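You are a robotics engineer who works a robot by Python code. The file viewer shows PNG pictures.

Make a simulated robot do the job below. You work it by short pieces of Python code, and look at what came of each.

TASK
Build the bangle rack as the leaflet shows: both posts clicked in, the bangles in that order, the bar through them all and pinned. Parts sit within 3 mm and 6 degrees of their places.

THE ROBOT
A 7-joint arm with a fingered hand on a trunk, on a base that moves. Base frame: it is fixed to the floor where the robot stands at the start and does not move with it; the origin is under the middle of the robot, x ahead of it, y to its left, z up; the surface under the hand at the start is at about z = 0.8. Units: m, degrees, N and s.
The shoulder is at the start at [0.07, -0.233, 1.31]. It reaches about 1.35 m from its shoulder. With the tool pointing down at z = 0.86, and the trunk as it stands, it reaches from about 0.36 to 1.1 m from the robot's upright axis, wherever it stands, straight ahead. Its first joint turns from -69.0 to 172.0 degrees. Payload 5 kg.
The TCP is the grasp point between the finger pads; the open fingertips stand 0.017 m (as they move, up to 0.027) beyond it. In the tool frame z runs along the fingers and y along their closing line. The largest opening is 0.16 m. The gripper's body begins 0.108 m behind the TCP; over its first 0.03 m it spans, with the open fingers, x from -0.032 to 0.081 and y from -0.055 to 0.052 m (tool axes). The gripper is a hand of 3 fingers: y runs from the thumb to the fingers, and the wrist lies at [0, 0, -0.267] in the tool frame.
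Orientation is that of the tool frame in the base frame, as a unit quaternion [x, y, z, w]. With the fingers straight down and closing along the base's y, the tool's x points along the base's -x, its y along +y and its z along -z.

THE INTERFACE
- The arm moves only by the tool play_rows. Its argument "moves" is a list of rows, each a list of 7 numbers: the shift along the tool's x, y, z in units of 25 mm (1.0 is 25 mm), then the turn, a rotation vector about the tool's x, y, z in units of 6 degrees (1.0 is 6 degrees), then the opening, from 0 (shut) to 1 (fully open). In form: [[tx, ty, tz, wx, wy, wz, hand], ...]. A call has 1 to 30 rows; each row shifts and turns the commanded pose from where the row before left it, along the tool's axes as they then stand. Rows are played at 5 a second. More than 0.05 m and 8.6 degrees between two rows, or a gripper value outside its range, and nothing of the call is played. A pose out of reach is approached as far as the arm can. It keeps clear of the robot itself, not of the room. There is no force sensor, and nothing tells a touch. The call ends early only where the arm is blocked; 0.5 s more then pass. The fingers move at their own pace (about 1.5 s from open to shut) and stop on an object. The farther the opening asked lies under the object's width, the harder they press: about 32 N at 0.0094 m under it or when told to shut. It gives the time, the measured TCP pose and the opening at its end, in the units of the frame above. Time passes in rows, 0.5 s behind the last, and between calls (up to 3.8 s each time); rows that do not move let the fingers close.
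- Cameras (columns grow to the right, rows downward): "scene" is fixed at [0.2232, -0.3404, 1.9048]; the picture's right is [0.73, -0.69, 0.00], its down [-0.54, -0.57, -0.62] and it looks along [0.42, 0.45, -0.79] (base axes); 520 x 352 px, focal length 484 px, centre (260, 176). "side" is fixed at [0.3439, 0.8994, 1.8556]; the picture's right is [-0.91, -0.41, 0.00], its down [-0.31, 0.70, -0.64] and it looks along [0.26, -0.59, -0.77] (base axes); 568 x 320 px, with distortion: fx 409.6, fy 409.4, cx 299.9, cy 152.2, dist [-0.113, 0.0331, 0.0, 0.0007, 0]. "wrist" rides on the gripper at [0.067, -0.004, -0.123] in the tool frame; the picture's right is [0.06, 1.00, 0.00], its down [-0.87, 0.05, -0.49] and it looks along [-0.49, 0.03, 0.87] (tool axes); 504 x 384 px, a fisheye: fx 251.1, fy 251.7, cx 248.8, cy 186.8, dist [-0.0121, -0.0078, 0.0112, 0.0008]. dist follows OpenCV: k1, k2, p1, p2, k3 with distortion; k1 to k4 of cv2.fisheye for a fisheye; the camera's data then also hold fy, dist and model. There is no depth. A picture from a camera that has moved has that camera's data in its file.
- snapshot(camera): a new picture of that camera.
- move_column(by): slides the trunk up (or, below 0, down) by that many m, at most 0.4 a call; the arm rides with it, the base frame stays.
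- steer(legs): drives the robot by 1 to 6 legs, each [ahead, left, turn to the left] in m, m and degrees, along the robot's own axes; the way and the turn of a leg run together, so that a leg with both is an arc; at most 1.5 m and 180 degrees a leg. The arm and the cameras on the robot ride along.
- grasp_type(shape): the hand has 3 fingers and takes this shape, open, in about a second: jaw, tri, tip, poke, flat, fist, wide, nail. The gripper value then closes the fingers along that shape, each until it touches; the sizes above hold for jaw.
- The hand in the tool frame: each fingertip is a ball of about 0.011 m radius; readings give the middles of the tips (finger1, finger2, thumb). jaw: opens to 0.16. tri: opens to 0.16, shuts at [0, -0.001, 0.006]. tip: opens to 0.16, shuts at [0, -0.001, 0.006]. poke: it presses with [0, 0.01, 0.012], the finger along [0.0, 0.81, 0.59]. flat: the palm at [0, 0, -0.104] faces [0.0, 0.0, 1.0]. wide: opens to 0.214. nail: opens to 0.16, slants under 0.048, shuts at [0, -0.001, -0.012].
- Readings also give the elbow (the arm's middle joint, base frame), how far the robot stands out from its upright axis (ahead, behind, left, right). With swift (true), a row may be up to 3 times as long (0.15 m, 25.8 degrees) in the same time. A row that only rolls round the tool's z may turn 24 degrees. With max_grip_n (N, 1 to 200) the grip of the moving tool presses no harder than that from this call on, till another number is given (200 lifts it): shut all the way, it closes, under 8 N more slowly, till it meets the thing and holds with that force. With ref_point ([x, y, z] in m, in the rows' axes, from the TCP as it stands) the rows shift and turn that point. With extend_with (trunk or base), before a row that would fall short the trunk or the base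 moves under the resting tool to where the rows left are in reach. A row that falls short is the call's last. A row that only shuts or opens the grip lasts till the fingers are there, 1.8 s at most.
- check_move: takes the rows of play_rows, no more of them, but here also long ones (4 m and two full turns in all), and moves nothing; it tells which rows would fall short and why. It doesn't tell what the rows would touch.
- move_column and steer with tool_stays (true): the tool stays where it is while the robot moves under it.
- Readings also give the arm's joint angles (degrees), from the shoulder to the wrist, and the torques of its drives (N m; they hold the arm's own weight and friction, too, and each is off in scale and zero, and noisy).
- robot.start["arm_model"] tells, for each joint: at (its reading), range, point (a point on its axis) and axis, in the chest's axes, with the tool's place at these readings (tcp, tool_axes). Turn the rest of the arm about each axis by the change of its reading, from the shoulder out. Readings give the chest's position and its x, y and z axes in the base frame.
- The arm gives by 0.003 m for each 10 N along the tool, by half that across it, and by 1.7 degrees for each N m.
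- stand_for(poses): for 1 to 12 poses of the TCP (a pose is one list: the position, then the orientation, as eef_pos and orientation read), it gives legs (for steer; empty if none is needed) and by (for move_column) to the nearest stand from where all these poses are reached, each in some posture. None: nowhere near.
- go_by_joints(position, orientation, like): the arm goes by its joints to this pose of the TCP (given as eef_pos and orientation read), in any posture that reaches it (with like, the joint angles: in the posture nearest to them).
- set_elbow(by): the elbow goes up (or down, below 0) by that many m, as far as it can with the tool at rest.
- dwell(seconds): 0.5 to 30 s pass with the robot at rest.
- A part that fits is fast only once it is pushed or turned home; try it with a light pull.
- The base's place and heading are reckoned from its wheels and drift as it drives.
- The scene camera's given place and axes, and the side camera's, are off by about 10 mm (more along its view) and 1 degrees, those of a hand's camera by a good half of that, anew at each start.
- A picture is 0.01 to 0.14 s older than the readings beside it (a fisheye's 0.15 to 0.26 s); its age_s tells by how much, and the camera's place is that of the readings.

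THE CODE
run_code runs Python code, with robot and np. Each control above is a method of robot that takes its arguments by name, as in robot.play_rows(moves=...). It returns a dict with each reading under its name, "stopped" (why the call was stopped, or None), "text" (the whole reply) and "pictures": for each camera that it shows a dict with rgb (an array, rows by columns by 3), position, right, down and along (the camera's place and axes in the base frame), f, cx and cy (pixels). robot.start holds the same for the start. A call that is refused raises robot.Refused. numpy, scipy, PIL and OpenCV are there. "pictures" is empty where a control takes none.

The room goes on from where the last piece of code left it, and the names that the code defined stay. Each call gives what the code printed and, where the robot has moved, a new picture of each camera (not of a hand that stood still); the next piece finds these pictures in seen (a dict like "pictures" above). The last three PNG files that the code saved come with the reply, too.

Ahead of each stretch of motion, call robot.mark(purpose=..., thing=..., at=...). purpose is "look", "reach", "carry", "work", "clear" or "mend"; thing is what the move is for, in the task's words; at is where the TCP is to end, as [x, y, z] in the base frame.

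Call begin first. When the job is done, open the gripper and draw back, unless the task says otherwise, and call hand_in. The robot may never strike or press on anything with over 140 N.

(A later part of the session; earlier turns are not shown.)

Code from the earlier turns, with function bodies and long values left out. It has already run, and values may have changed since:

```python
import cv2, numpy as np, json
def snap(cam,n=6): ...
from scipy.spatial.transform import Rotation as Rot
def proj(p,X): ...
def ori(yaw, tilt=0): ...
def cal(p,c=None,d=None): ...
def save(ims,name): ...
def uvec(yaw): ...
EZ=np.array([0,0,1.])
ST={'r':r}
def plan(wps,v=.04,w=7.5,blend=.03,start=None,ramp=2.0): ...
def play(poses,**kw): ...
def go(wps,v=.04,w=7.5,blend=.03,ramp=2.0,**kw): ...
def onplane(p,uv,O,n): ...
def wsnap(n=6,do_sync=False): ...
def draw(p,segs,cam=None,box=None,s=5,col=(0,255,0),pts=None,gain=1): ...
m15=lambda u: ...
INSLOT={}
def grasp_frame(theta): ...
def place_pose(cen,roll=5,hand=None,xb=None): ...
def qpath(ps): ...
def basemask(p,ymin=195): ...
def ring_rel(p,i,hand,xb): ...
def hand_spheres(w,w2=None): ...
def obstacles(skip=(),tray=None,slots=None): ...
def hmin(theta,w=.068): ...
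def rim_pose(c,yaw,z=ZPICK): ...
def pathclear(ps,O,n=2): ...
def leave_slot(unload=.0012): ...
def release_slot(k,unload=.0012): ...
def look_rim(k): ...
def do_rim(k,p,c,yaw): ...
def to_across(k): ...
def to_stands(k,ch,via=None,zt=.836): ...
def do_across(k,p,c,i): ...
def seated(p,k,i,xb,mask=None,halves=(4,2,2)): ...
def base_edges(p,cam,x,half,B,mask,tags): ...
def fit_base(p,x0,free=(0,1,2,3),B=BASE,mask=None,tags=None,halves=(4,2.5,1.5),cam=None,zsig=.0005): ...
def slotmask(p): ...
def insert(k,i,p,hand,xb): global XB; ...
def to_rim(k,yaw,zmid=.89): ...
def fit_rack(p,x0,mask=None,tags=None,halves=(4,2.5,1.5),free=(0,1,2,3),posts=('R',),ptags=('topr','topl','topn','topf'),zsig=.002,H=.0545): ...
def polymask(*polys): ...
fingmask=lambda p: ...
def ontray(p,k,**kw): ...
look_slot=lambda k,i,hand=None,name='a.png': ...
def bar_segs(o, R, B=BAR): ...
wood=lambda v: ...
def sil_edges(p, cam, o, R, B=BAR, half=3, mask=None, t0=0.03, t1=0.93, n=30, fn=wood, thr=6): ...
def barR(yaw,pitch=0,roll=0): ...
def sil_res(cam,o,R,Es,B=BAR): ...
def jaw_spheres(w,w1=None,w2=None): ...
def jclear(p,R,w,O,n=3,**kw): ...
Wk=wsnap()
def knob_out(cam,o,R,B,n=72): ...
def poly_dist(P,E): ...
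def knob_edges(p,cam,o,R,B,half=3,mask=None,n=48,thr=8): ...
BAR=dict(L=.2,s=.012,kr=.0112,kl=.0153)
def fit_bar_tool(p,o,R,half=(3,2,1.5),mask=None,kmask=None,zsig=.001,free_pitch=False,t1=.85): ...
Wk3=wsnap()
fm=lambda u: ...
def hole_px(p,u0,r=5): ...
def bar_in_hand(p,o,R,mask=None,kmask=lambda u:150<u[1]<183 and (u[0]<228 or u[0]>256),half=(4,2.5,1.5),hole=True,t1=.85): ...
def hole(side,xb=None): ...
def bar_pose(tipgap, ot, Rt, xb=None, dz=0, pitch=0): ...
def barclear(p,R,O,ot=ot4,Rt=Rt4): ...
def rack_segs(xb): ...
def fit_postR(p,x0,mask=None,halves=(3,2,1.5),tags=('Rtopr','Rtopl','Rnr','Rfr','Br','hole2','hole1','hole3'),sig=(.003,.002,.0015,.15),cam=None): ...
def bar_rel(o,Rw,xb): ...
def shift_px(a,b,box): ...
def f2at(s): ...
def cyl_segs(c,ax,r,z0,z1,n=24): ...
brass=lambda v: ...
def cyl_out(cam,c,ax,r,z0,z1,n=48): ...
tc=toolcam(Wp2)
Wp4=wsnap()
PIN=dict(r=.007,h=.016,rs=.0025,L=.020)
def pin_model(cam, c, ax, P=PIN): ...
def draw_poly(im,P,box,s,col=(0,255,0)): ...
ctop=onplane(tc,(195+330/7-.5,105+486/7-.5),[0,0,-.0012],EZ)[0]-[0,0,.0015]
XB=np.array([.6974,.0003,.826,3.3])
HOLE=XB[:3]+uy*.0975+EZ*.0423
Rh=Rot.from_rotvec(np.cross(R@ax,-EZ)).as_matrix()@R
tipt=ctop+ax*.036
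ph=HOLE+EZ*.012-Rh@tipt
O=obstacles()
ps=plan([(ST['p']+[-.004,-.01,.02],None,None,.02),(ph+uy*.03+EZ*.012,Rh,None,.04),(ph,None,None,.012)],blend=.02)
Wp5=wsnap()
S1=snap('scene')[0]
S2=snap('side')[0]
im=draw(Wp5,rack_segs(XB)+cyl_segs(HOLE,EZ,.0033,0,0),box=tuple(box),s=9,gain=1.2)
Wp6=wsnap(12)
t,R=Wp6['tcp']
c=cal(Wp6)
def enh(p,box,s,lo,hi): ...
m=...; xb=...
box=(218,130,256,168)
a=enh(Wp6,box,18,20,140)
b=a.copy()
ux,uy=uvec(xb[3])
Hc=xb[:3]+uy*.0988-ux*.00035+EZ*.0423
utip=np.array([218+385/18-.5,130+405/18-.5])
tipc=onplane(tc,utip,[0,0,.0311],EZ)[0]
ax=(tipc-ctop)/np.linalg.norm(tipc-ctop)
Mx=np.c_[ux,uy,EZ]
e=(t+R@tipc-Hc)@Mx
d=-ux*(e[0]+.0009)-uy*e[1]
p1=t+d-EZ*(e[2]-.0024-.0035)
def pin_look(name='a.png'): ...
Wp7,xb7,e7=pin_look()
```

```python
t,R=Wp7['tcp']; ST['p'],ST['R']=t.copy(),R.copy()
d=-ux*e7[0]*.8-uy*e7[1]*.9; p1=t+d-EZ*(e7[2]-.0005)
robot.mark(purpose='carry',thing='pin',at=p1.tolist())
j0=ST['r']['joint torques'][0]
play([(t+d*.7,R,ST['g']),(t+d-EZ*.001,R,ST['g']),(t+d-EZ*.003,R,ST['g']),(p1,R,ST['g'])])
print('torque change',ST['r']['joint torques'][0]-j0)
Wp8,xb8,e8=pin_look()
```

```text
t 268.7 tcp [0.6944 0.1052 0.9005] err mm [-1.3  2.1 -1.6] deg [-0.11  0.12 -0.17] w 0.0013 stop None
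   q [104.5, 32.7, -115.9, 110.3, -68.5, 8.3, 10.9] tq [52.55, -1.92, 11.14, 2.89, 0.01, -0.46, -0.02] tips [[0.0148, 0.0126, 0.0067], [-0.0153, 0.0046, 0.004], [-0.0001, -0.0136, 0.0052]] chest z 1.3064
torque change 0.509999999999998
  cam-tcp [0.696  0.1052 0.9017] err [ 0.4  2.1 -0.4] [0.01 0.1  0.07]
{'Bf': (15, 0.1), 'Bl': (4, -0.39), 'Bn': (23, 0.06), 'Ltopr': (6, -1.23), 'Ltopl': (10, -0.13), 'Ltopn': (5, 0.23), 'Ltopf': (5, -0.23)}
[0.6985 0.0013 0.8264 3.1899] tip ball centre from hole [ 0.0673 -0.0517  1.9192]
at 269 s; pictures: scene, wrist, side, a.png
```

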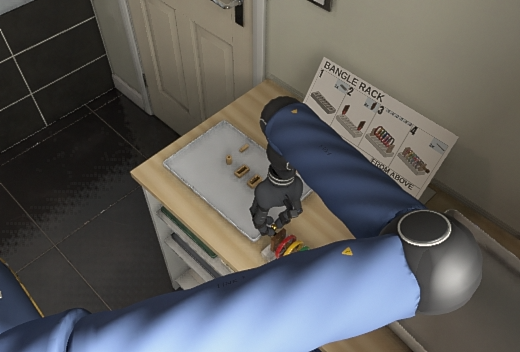

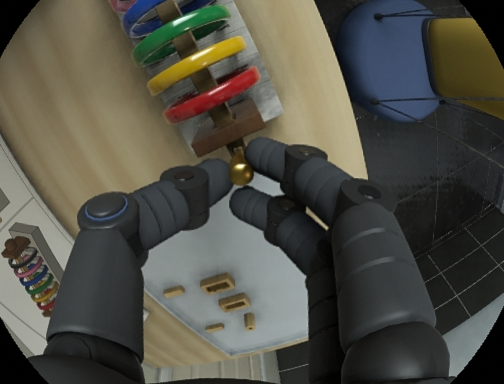

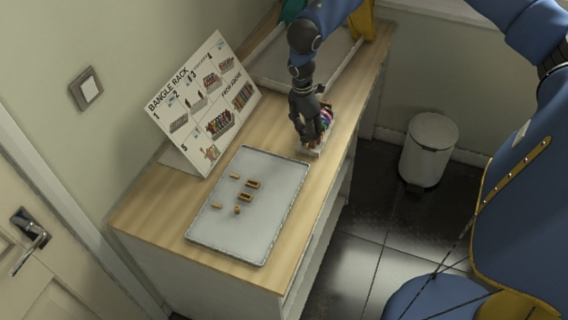

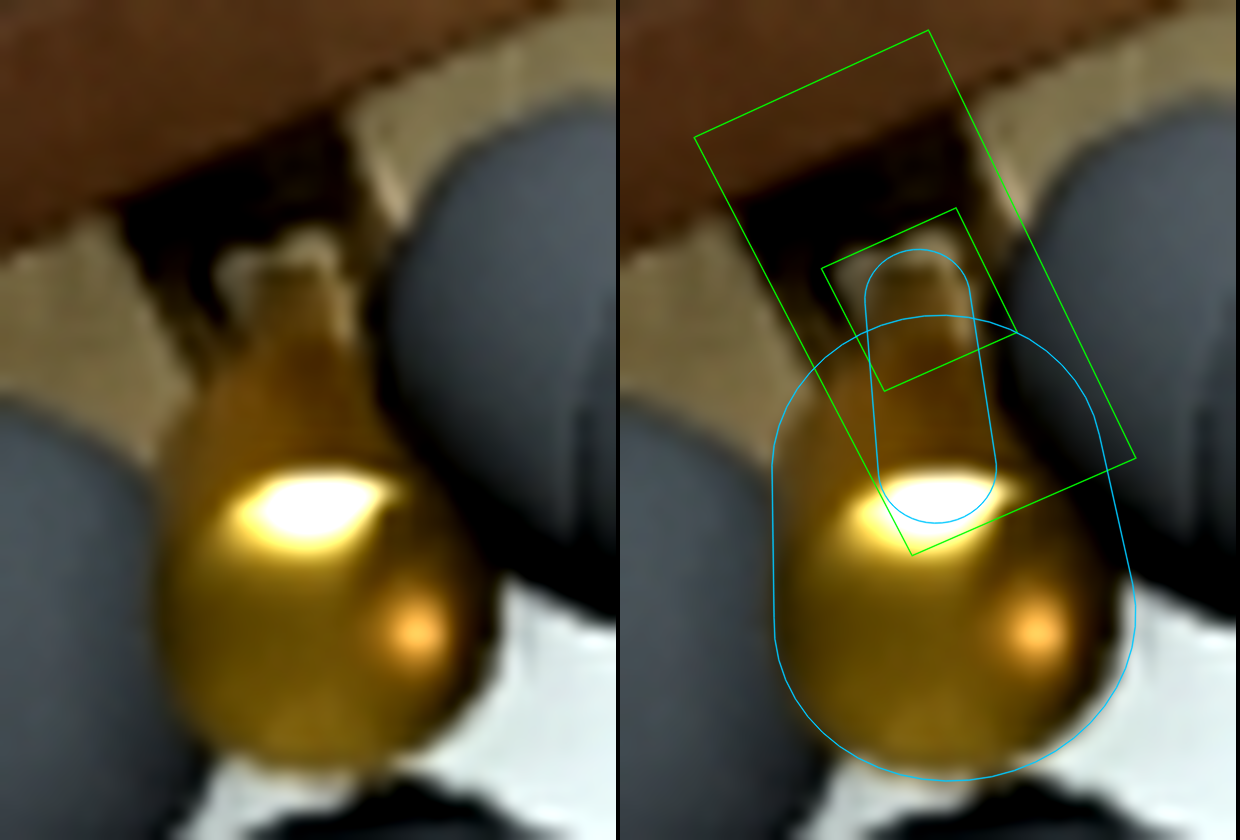

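```python
t,R=Wp8['tcp']; ST['p'],ST['R']=t.copy(),R.copy(); g=ST['g']; p1=t-EZ*.0105+uy*.0004
robot.mark(purpose='carry',thing='pin',at=p1.tolist())
j0=ST['r']['joint torques'][0]
play([(t-EZ*.002,R,g),(t-EZ*.0055+uy*.0002,R,g),(t-EZ*.0085+uy*.0004,R,g),(p1,R,g)])
print('torque change',ST['r']['joint torques'][0]-j0)
Wp9,xb9,e9=pin_look()
```

```text
t 270.0 tcp [0.6951 0.1055 0.8911] err mm [-0.9 -0.1 -0.1] deg [ 0.04 -0.02 -0.08] w 0.0012 stop None
   q [103.7, 32.6, -116.1, 110.1, -68.1, 7.6, 10.7] tq [51.47, -0.03, 9.62, 2.54, -0.74, -0.76, 0.02] tips [[0.0151, 0.0131, 0.0084], [-0.0153, 0.0046, 0.004], [-0.0001, -0.0136, 0.0052]] chest z 1.3056
torque change -1.0799999999999983
  cam-tcp [0.6957 0.1063 0.8906] err [-0.3  0.7 -0.6] [-0.03 -0.01 -0.02]
{'Bf': (11, 0.1), 'Bl': (4, -0.25), 'Bn': (22, 0.09), 'Ltopr': (4, -0.48), 'Ltopl': (6, 0.17), 'Ltopn': (5, 0.38), 'Ltopf': (2, -0.53)}
[0.6984 0.0018 0.8268 3.11  ] tip ball centre from hole [-0.2334  0.569  -9.6093]
at 270 s; pictures: scene, wrist, side, a.png
```

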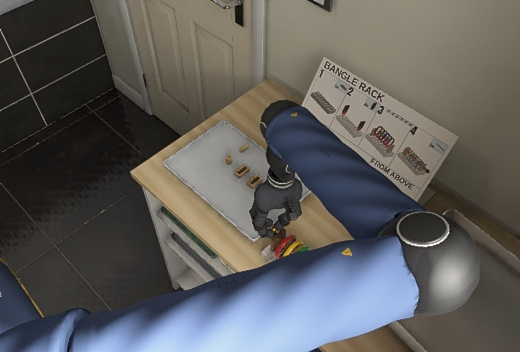

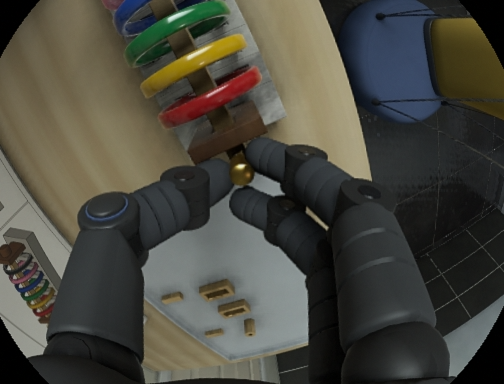

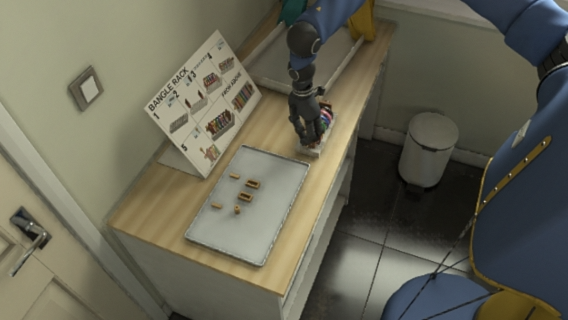

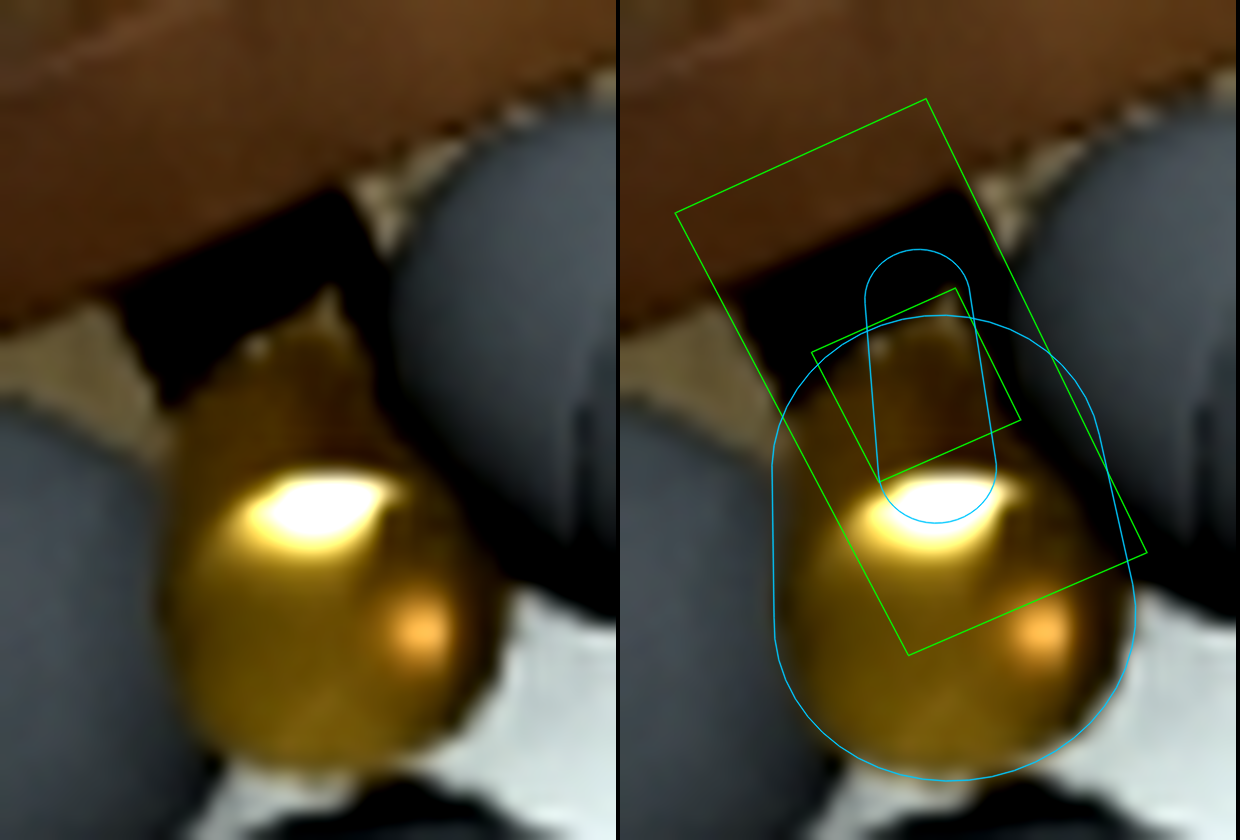

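```python
p0=ST['p'].copy(); R=ST['R']; g1=.012/.16
p2=p0+EZ*.045+uy*.004
robot.mark(purpose='clear',thing='pin',at=p2.tolist())
ps=[(p0+EZ*.001+uy*.0004,R,g1),(p0+EZ*.002+uy*.0007,R,g1),(p0+EZ*.004+uy*.001,R,g1)]
ps+=plan([(p0+EZ*.016+uy*.0015,None,.016/.16,.008),(p2,None,.04/.16,.02)],start=ps[-1],blend=.004,ramp=1.3)
play(ps)
Wq=wsnap(10); S1=snap('scene')[0]; S2=snap('side')[0]
x,e,m=fit_rack(Wq,xb9,posts=('L',),tags=lambda t:t[0]=='B',mask=lambda u:u[1]>150,halves=(4,2.5,1.5),zsig=.001); print(x,e,m); ux,uy=uvec(x[3]); H=x[:3]+uy*.0988-ux*.00035+EZ*.0423
box=np.array((205,95,275,170)); im=draw(Wq,fit_rack.segs,box=tuple(box),s=9,gain=1.3)
for P in pin_model(cal(Wq),H+EZ*.016,-EZ): draw_poly(im,P,box,9,(0,200,255))
save([im,draw(Wq,[],box=tuple(box),s=9,gain=1.3)],'a.png')
out=[]
for S,box in((S1,np.array((255,212,295,255))),(S2,np.array((290,122,330,162)))):
    im=draw(S,[],box=tuple(box),s=8,gain=1.3); im2=im.copy()
    for P in pin_model(cal(S),H+EZ*.016,-EZ): draw_poly(im2,P,box,8,(0,200,255))
    out+=[im,im2]
save(out,'b.png')
```

```text
t 272.0 tcp [0.6944 0.109  0.9336] err mm [-1.4 -0.6 -2.6] deg [ 0.2  -0.05 -0.09] w 0.0395 stop None
   q [107.1, 32.7, -114.9, 111.3, -69.9, 10.9, 11.8] tq [51.08, -2.45, 11.16, 1.61, -0.19, -0.31, 0.05] tips [[0.0151, 0.03, 0.0065], [-0.0152, 0.0304, 0.0059], [-0.0004, -0.0318, 0.0048]] chest z 1.3044
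  cam-tcp [0.6958 0.1087 0.9352] err [-0.  -0.9 -1. ] [ 0.06 -0.08 -0.06]
{'Bf': (14, 0.09), 'Bl': (5, -0.11), 'Bn': (24, 0.08), 'Ltopr': (6, 0.09), 'Ltopl': (11, -0.36), 'Ltopn': (5, 0.24), 'Ltopf': (5, -0.02)}
[0.6984 0.0007 0.8299 3.0996] 0.11 71
at 272 s; pictures: scene, wrist, side, a.png, b.png
```

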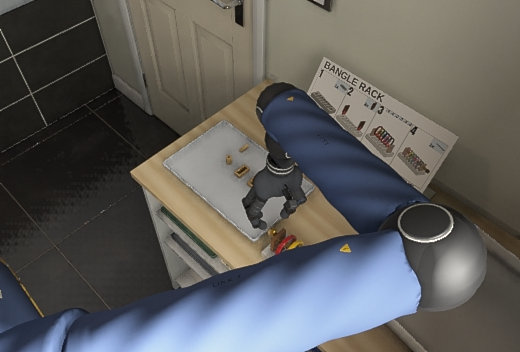

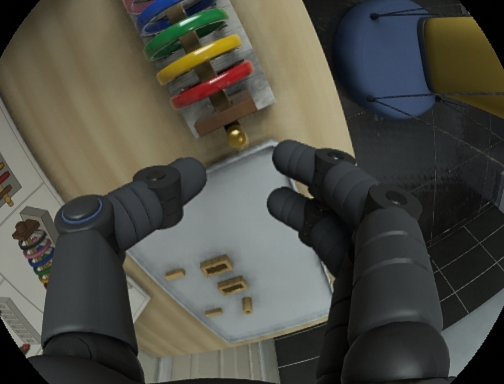

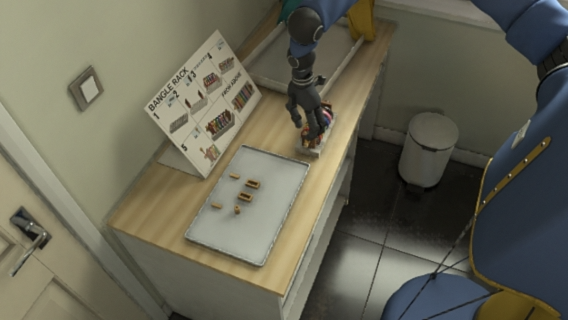

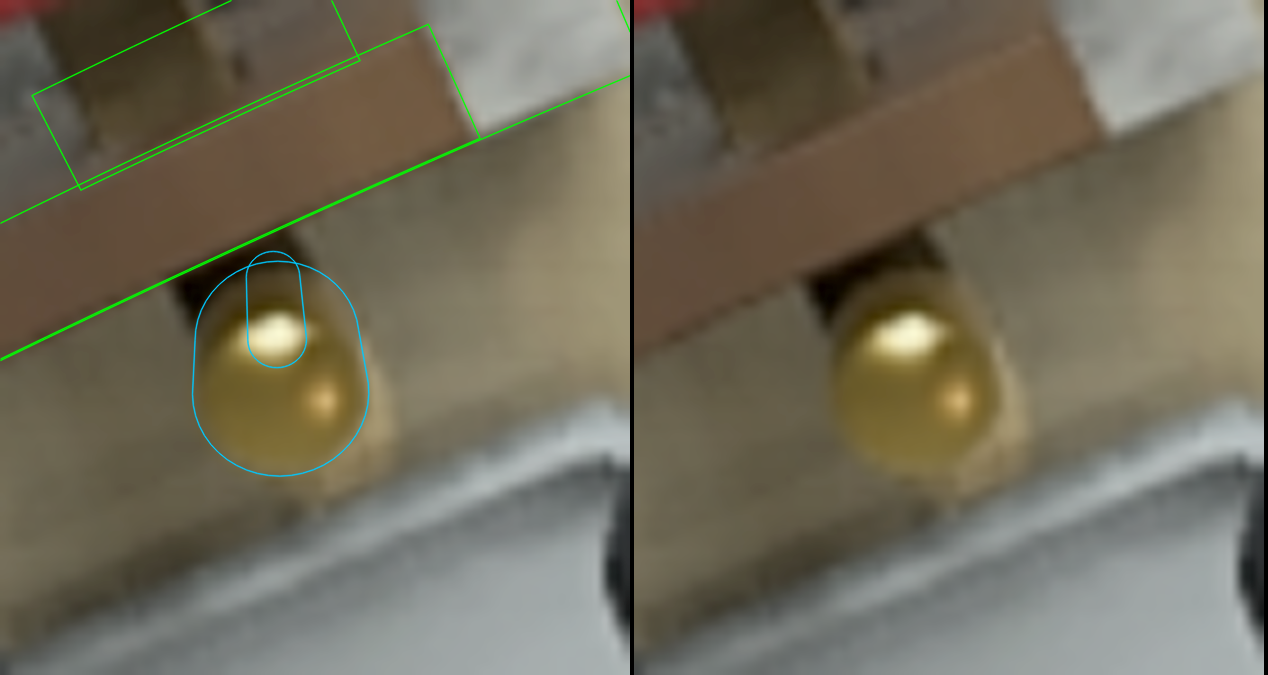

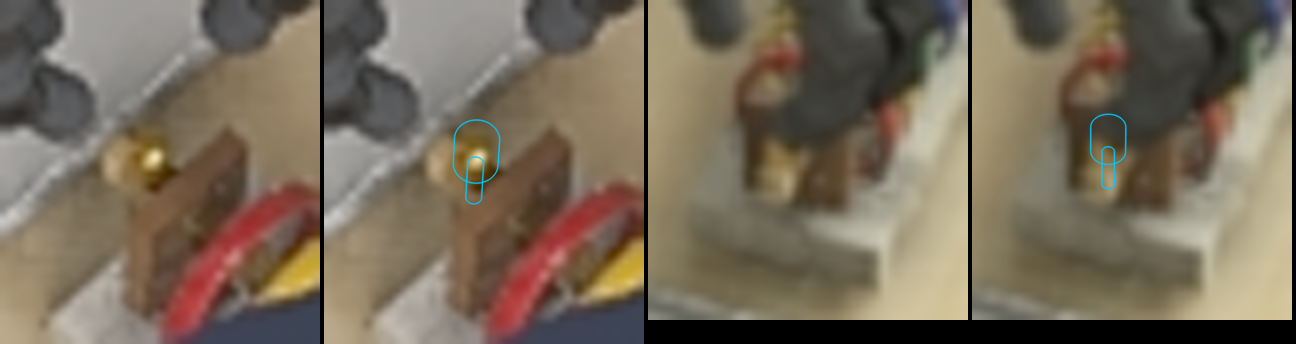

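```python
pe=np.array([.69,-.13,.995]); p0=ST['p'].copy()
robot.mark(purpose='clear',thing='bangle rack',at=pe.tolist())
go([(p0+EZ*.045,None,.55,.03),(pe,ori(88),1.0,.04)],blend=.03)
Wf=wsnap(10); S1=snap('scene')[0]; S2=snap('side')[0]
xf,e,m=fit_rack(Wf,XB,posts=('L','R'),tags=lambda t:t[0]=='B',halves=(4,2.5,1.5),zsig=.001); print(xf,e,m)
for i,k in INSLOT.items():
    try: seated(Wf,k,i,xf)
    except Exception as e: print(k,e)
ux,uy=uvec(xf[3]); H=xf[:3]+uy*.0988+EZ*.0423; sg=fit_rack.segs[:4]+fit_rack.segs[-8:]+bar_segs(hole(-1,xf)-uy*.005-EZ*.001,np.c_[ux,uy,EZ],BAR)
box=np.array((185,125,305,300)); im=draw(Wf,sg,box=tuple(box),s=5,gain=1.3)
for P in pin_model(cal(Wf),H+EZ*.016,-EZ): draw_poly(im,P,box,5,(0,200,255))
save([im,draw(Wf,[],box=tuple(box),s=5,gain=1.3)],'a.png')
save([draw(S1,[],box=(255,216,350,315),s=7,gain=1.2),draw(S2,[],box=(285,92,345,165),s=9,gain=1.2)],'b.png')
save([draw(S1,[],box=(285,120,345,185),s=8,gain=1.0),draw(S1,[],box=(325,140,420,225),s=8,gain=1.0)],'c.png')
```

```text
t 274.4 tcp [ 0.6873 -0.1288  0.9956] err mm [-2.7  1.2  0.6] deg [ 0.07 -0.41 -0.43] w 0.1562 stop None
   q [118.0, 53.8, -121.9, 114.2, -75.4, 10.6, -30.2] tq [43.58, -12.09, 10.58, 1.28, -0.21, -0.59, -0.02] tips [[0.015, 0.0878, 0.0069], [-0.0155, 0.0876, 0.0071], [-0.0001, -0.0908, 0.0051]] chest z 1.3053
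  cam-tcp [ 0.6864 -0.1293  0.9956] err [-3.6  0.7  0.6] [ 0.09 -0.32 -0.4 ]
{'Bf': (15, 0.39), 'Bl': (2, -0.04), 'Bn': (43, 0.07), 'Ltopr': (11, 0.18), 'Ltopl': (9, 0.09), 'Ltopf': (5, -0.05), 'Rtopr': (11, -0.06), 'Rtopl': (11, -0.04), 'Rtopn': (4, -0.63), 'Rtopf': (5, 0.2)}
[0.6977 0.0009 0.826  3.1381] 0.16 117
red centre-slot [ 1.8  1.9 20.5] normal (x,z) deg [-0.7  0.2] 0.29 109
yellow centre-slot [ 1.5 -1.1 23.8] normal (x,z) deg [ 1.1 -0.9] 0.35 114
green centre-slot [ 1.4 -1.5 23.9] normal (x,z) deg [ 0.2 -0.5] 0.33 110
blue centre-slot [-2.1 -0.4 22.6] normal (x,z) deg [-0.3  0.3] 0.36 129
pink centre-slot [-2.4 -0.2 23. ] normal (x,z) deg [0.3 0.4] 0.21 117
black centre-slot [-2.  -0.7 23.6] normal (x,z) deg [-0.7  0.2] 0.37 113
at 274 s; pictures: scene, wrist, side, a.png, b.png, c.png
```

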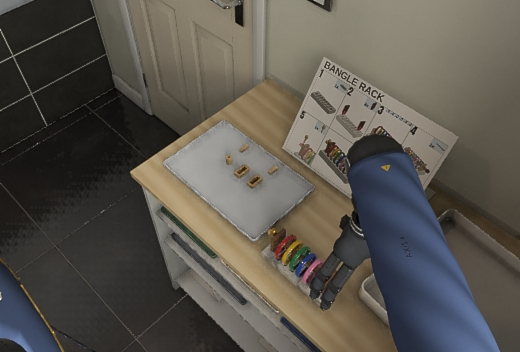

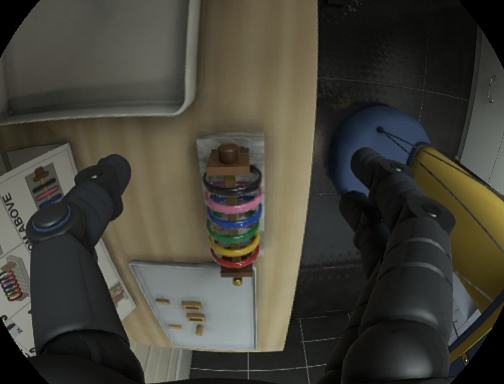

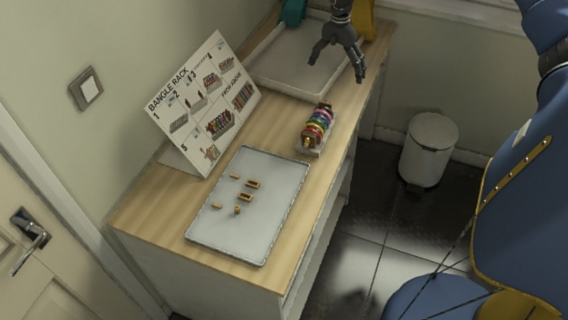

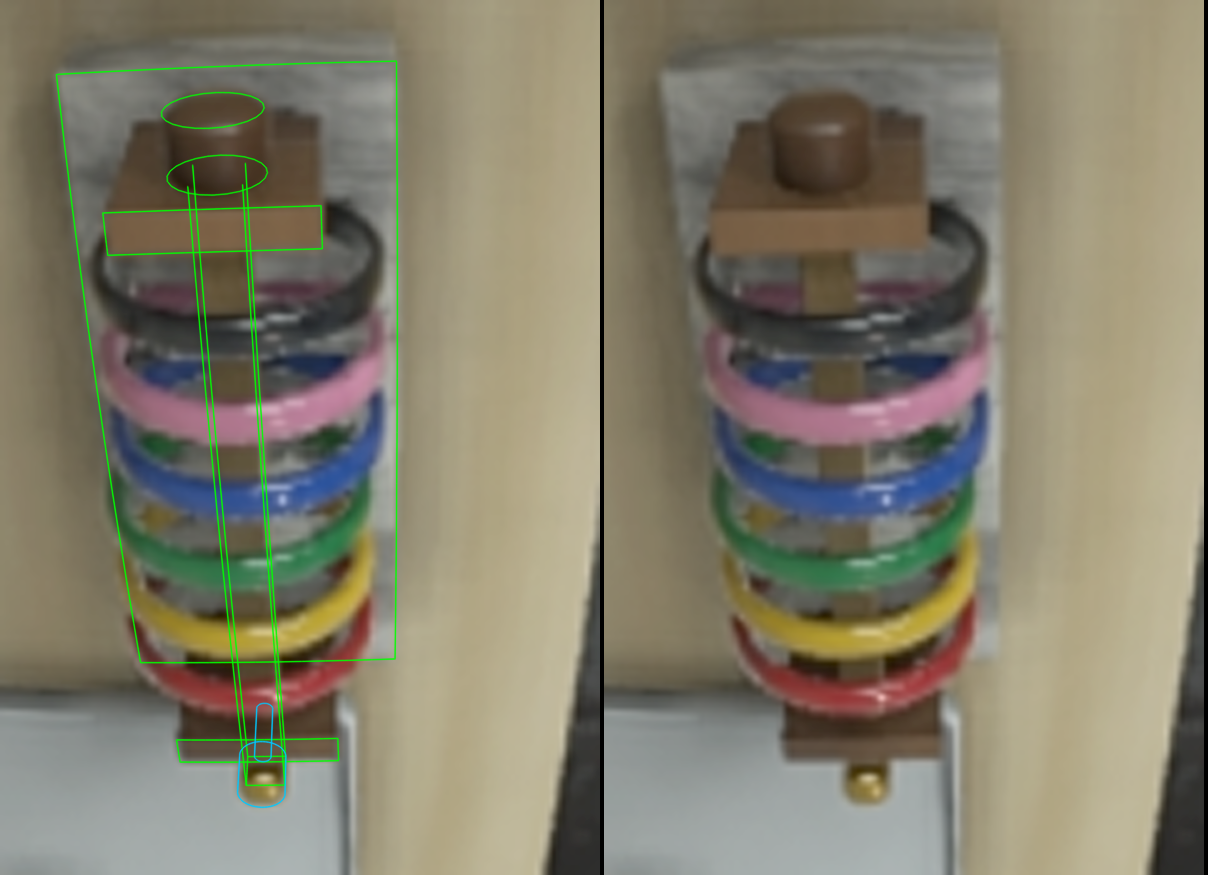

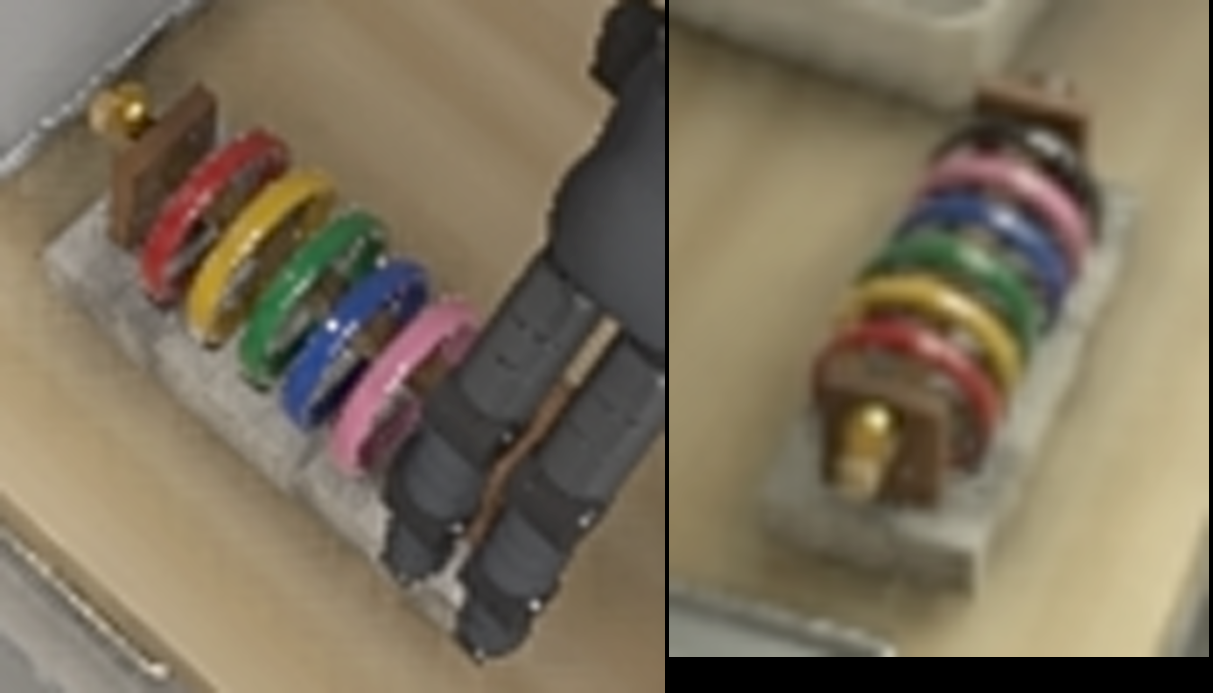

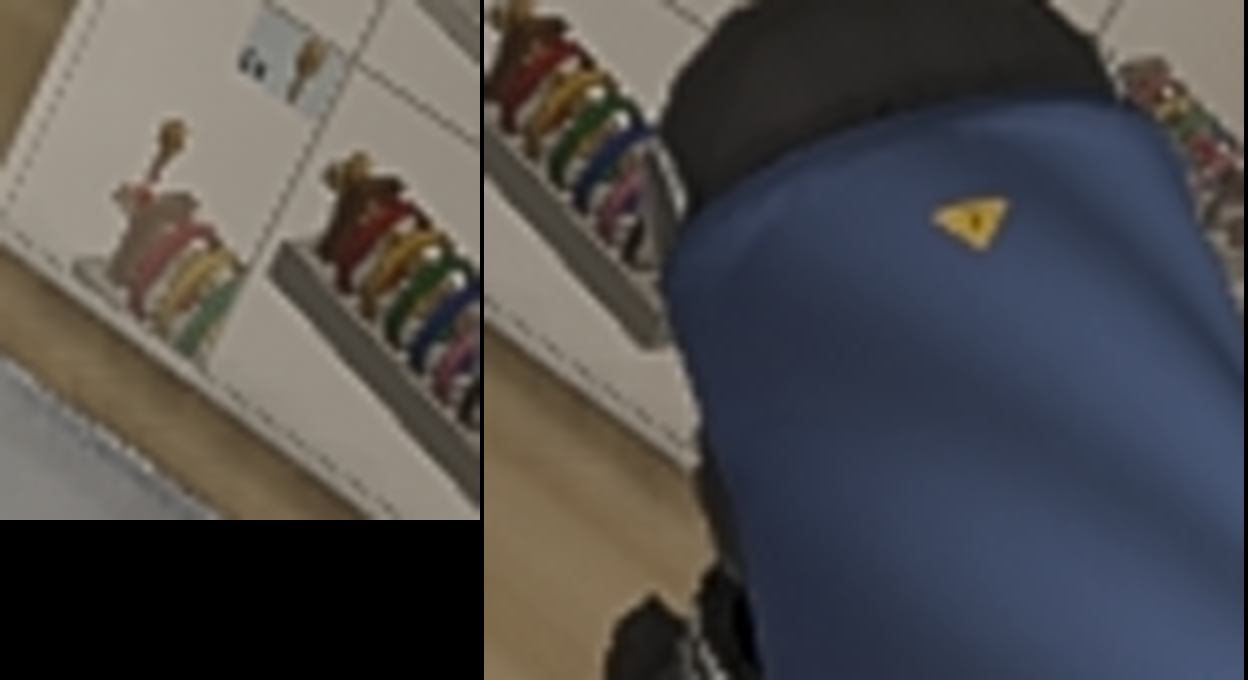

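Request:
hand_in()

```text
Handed in.
```

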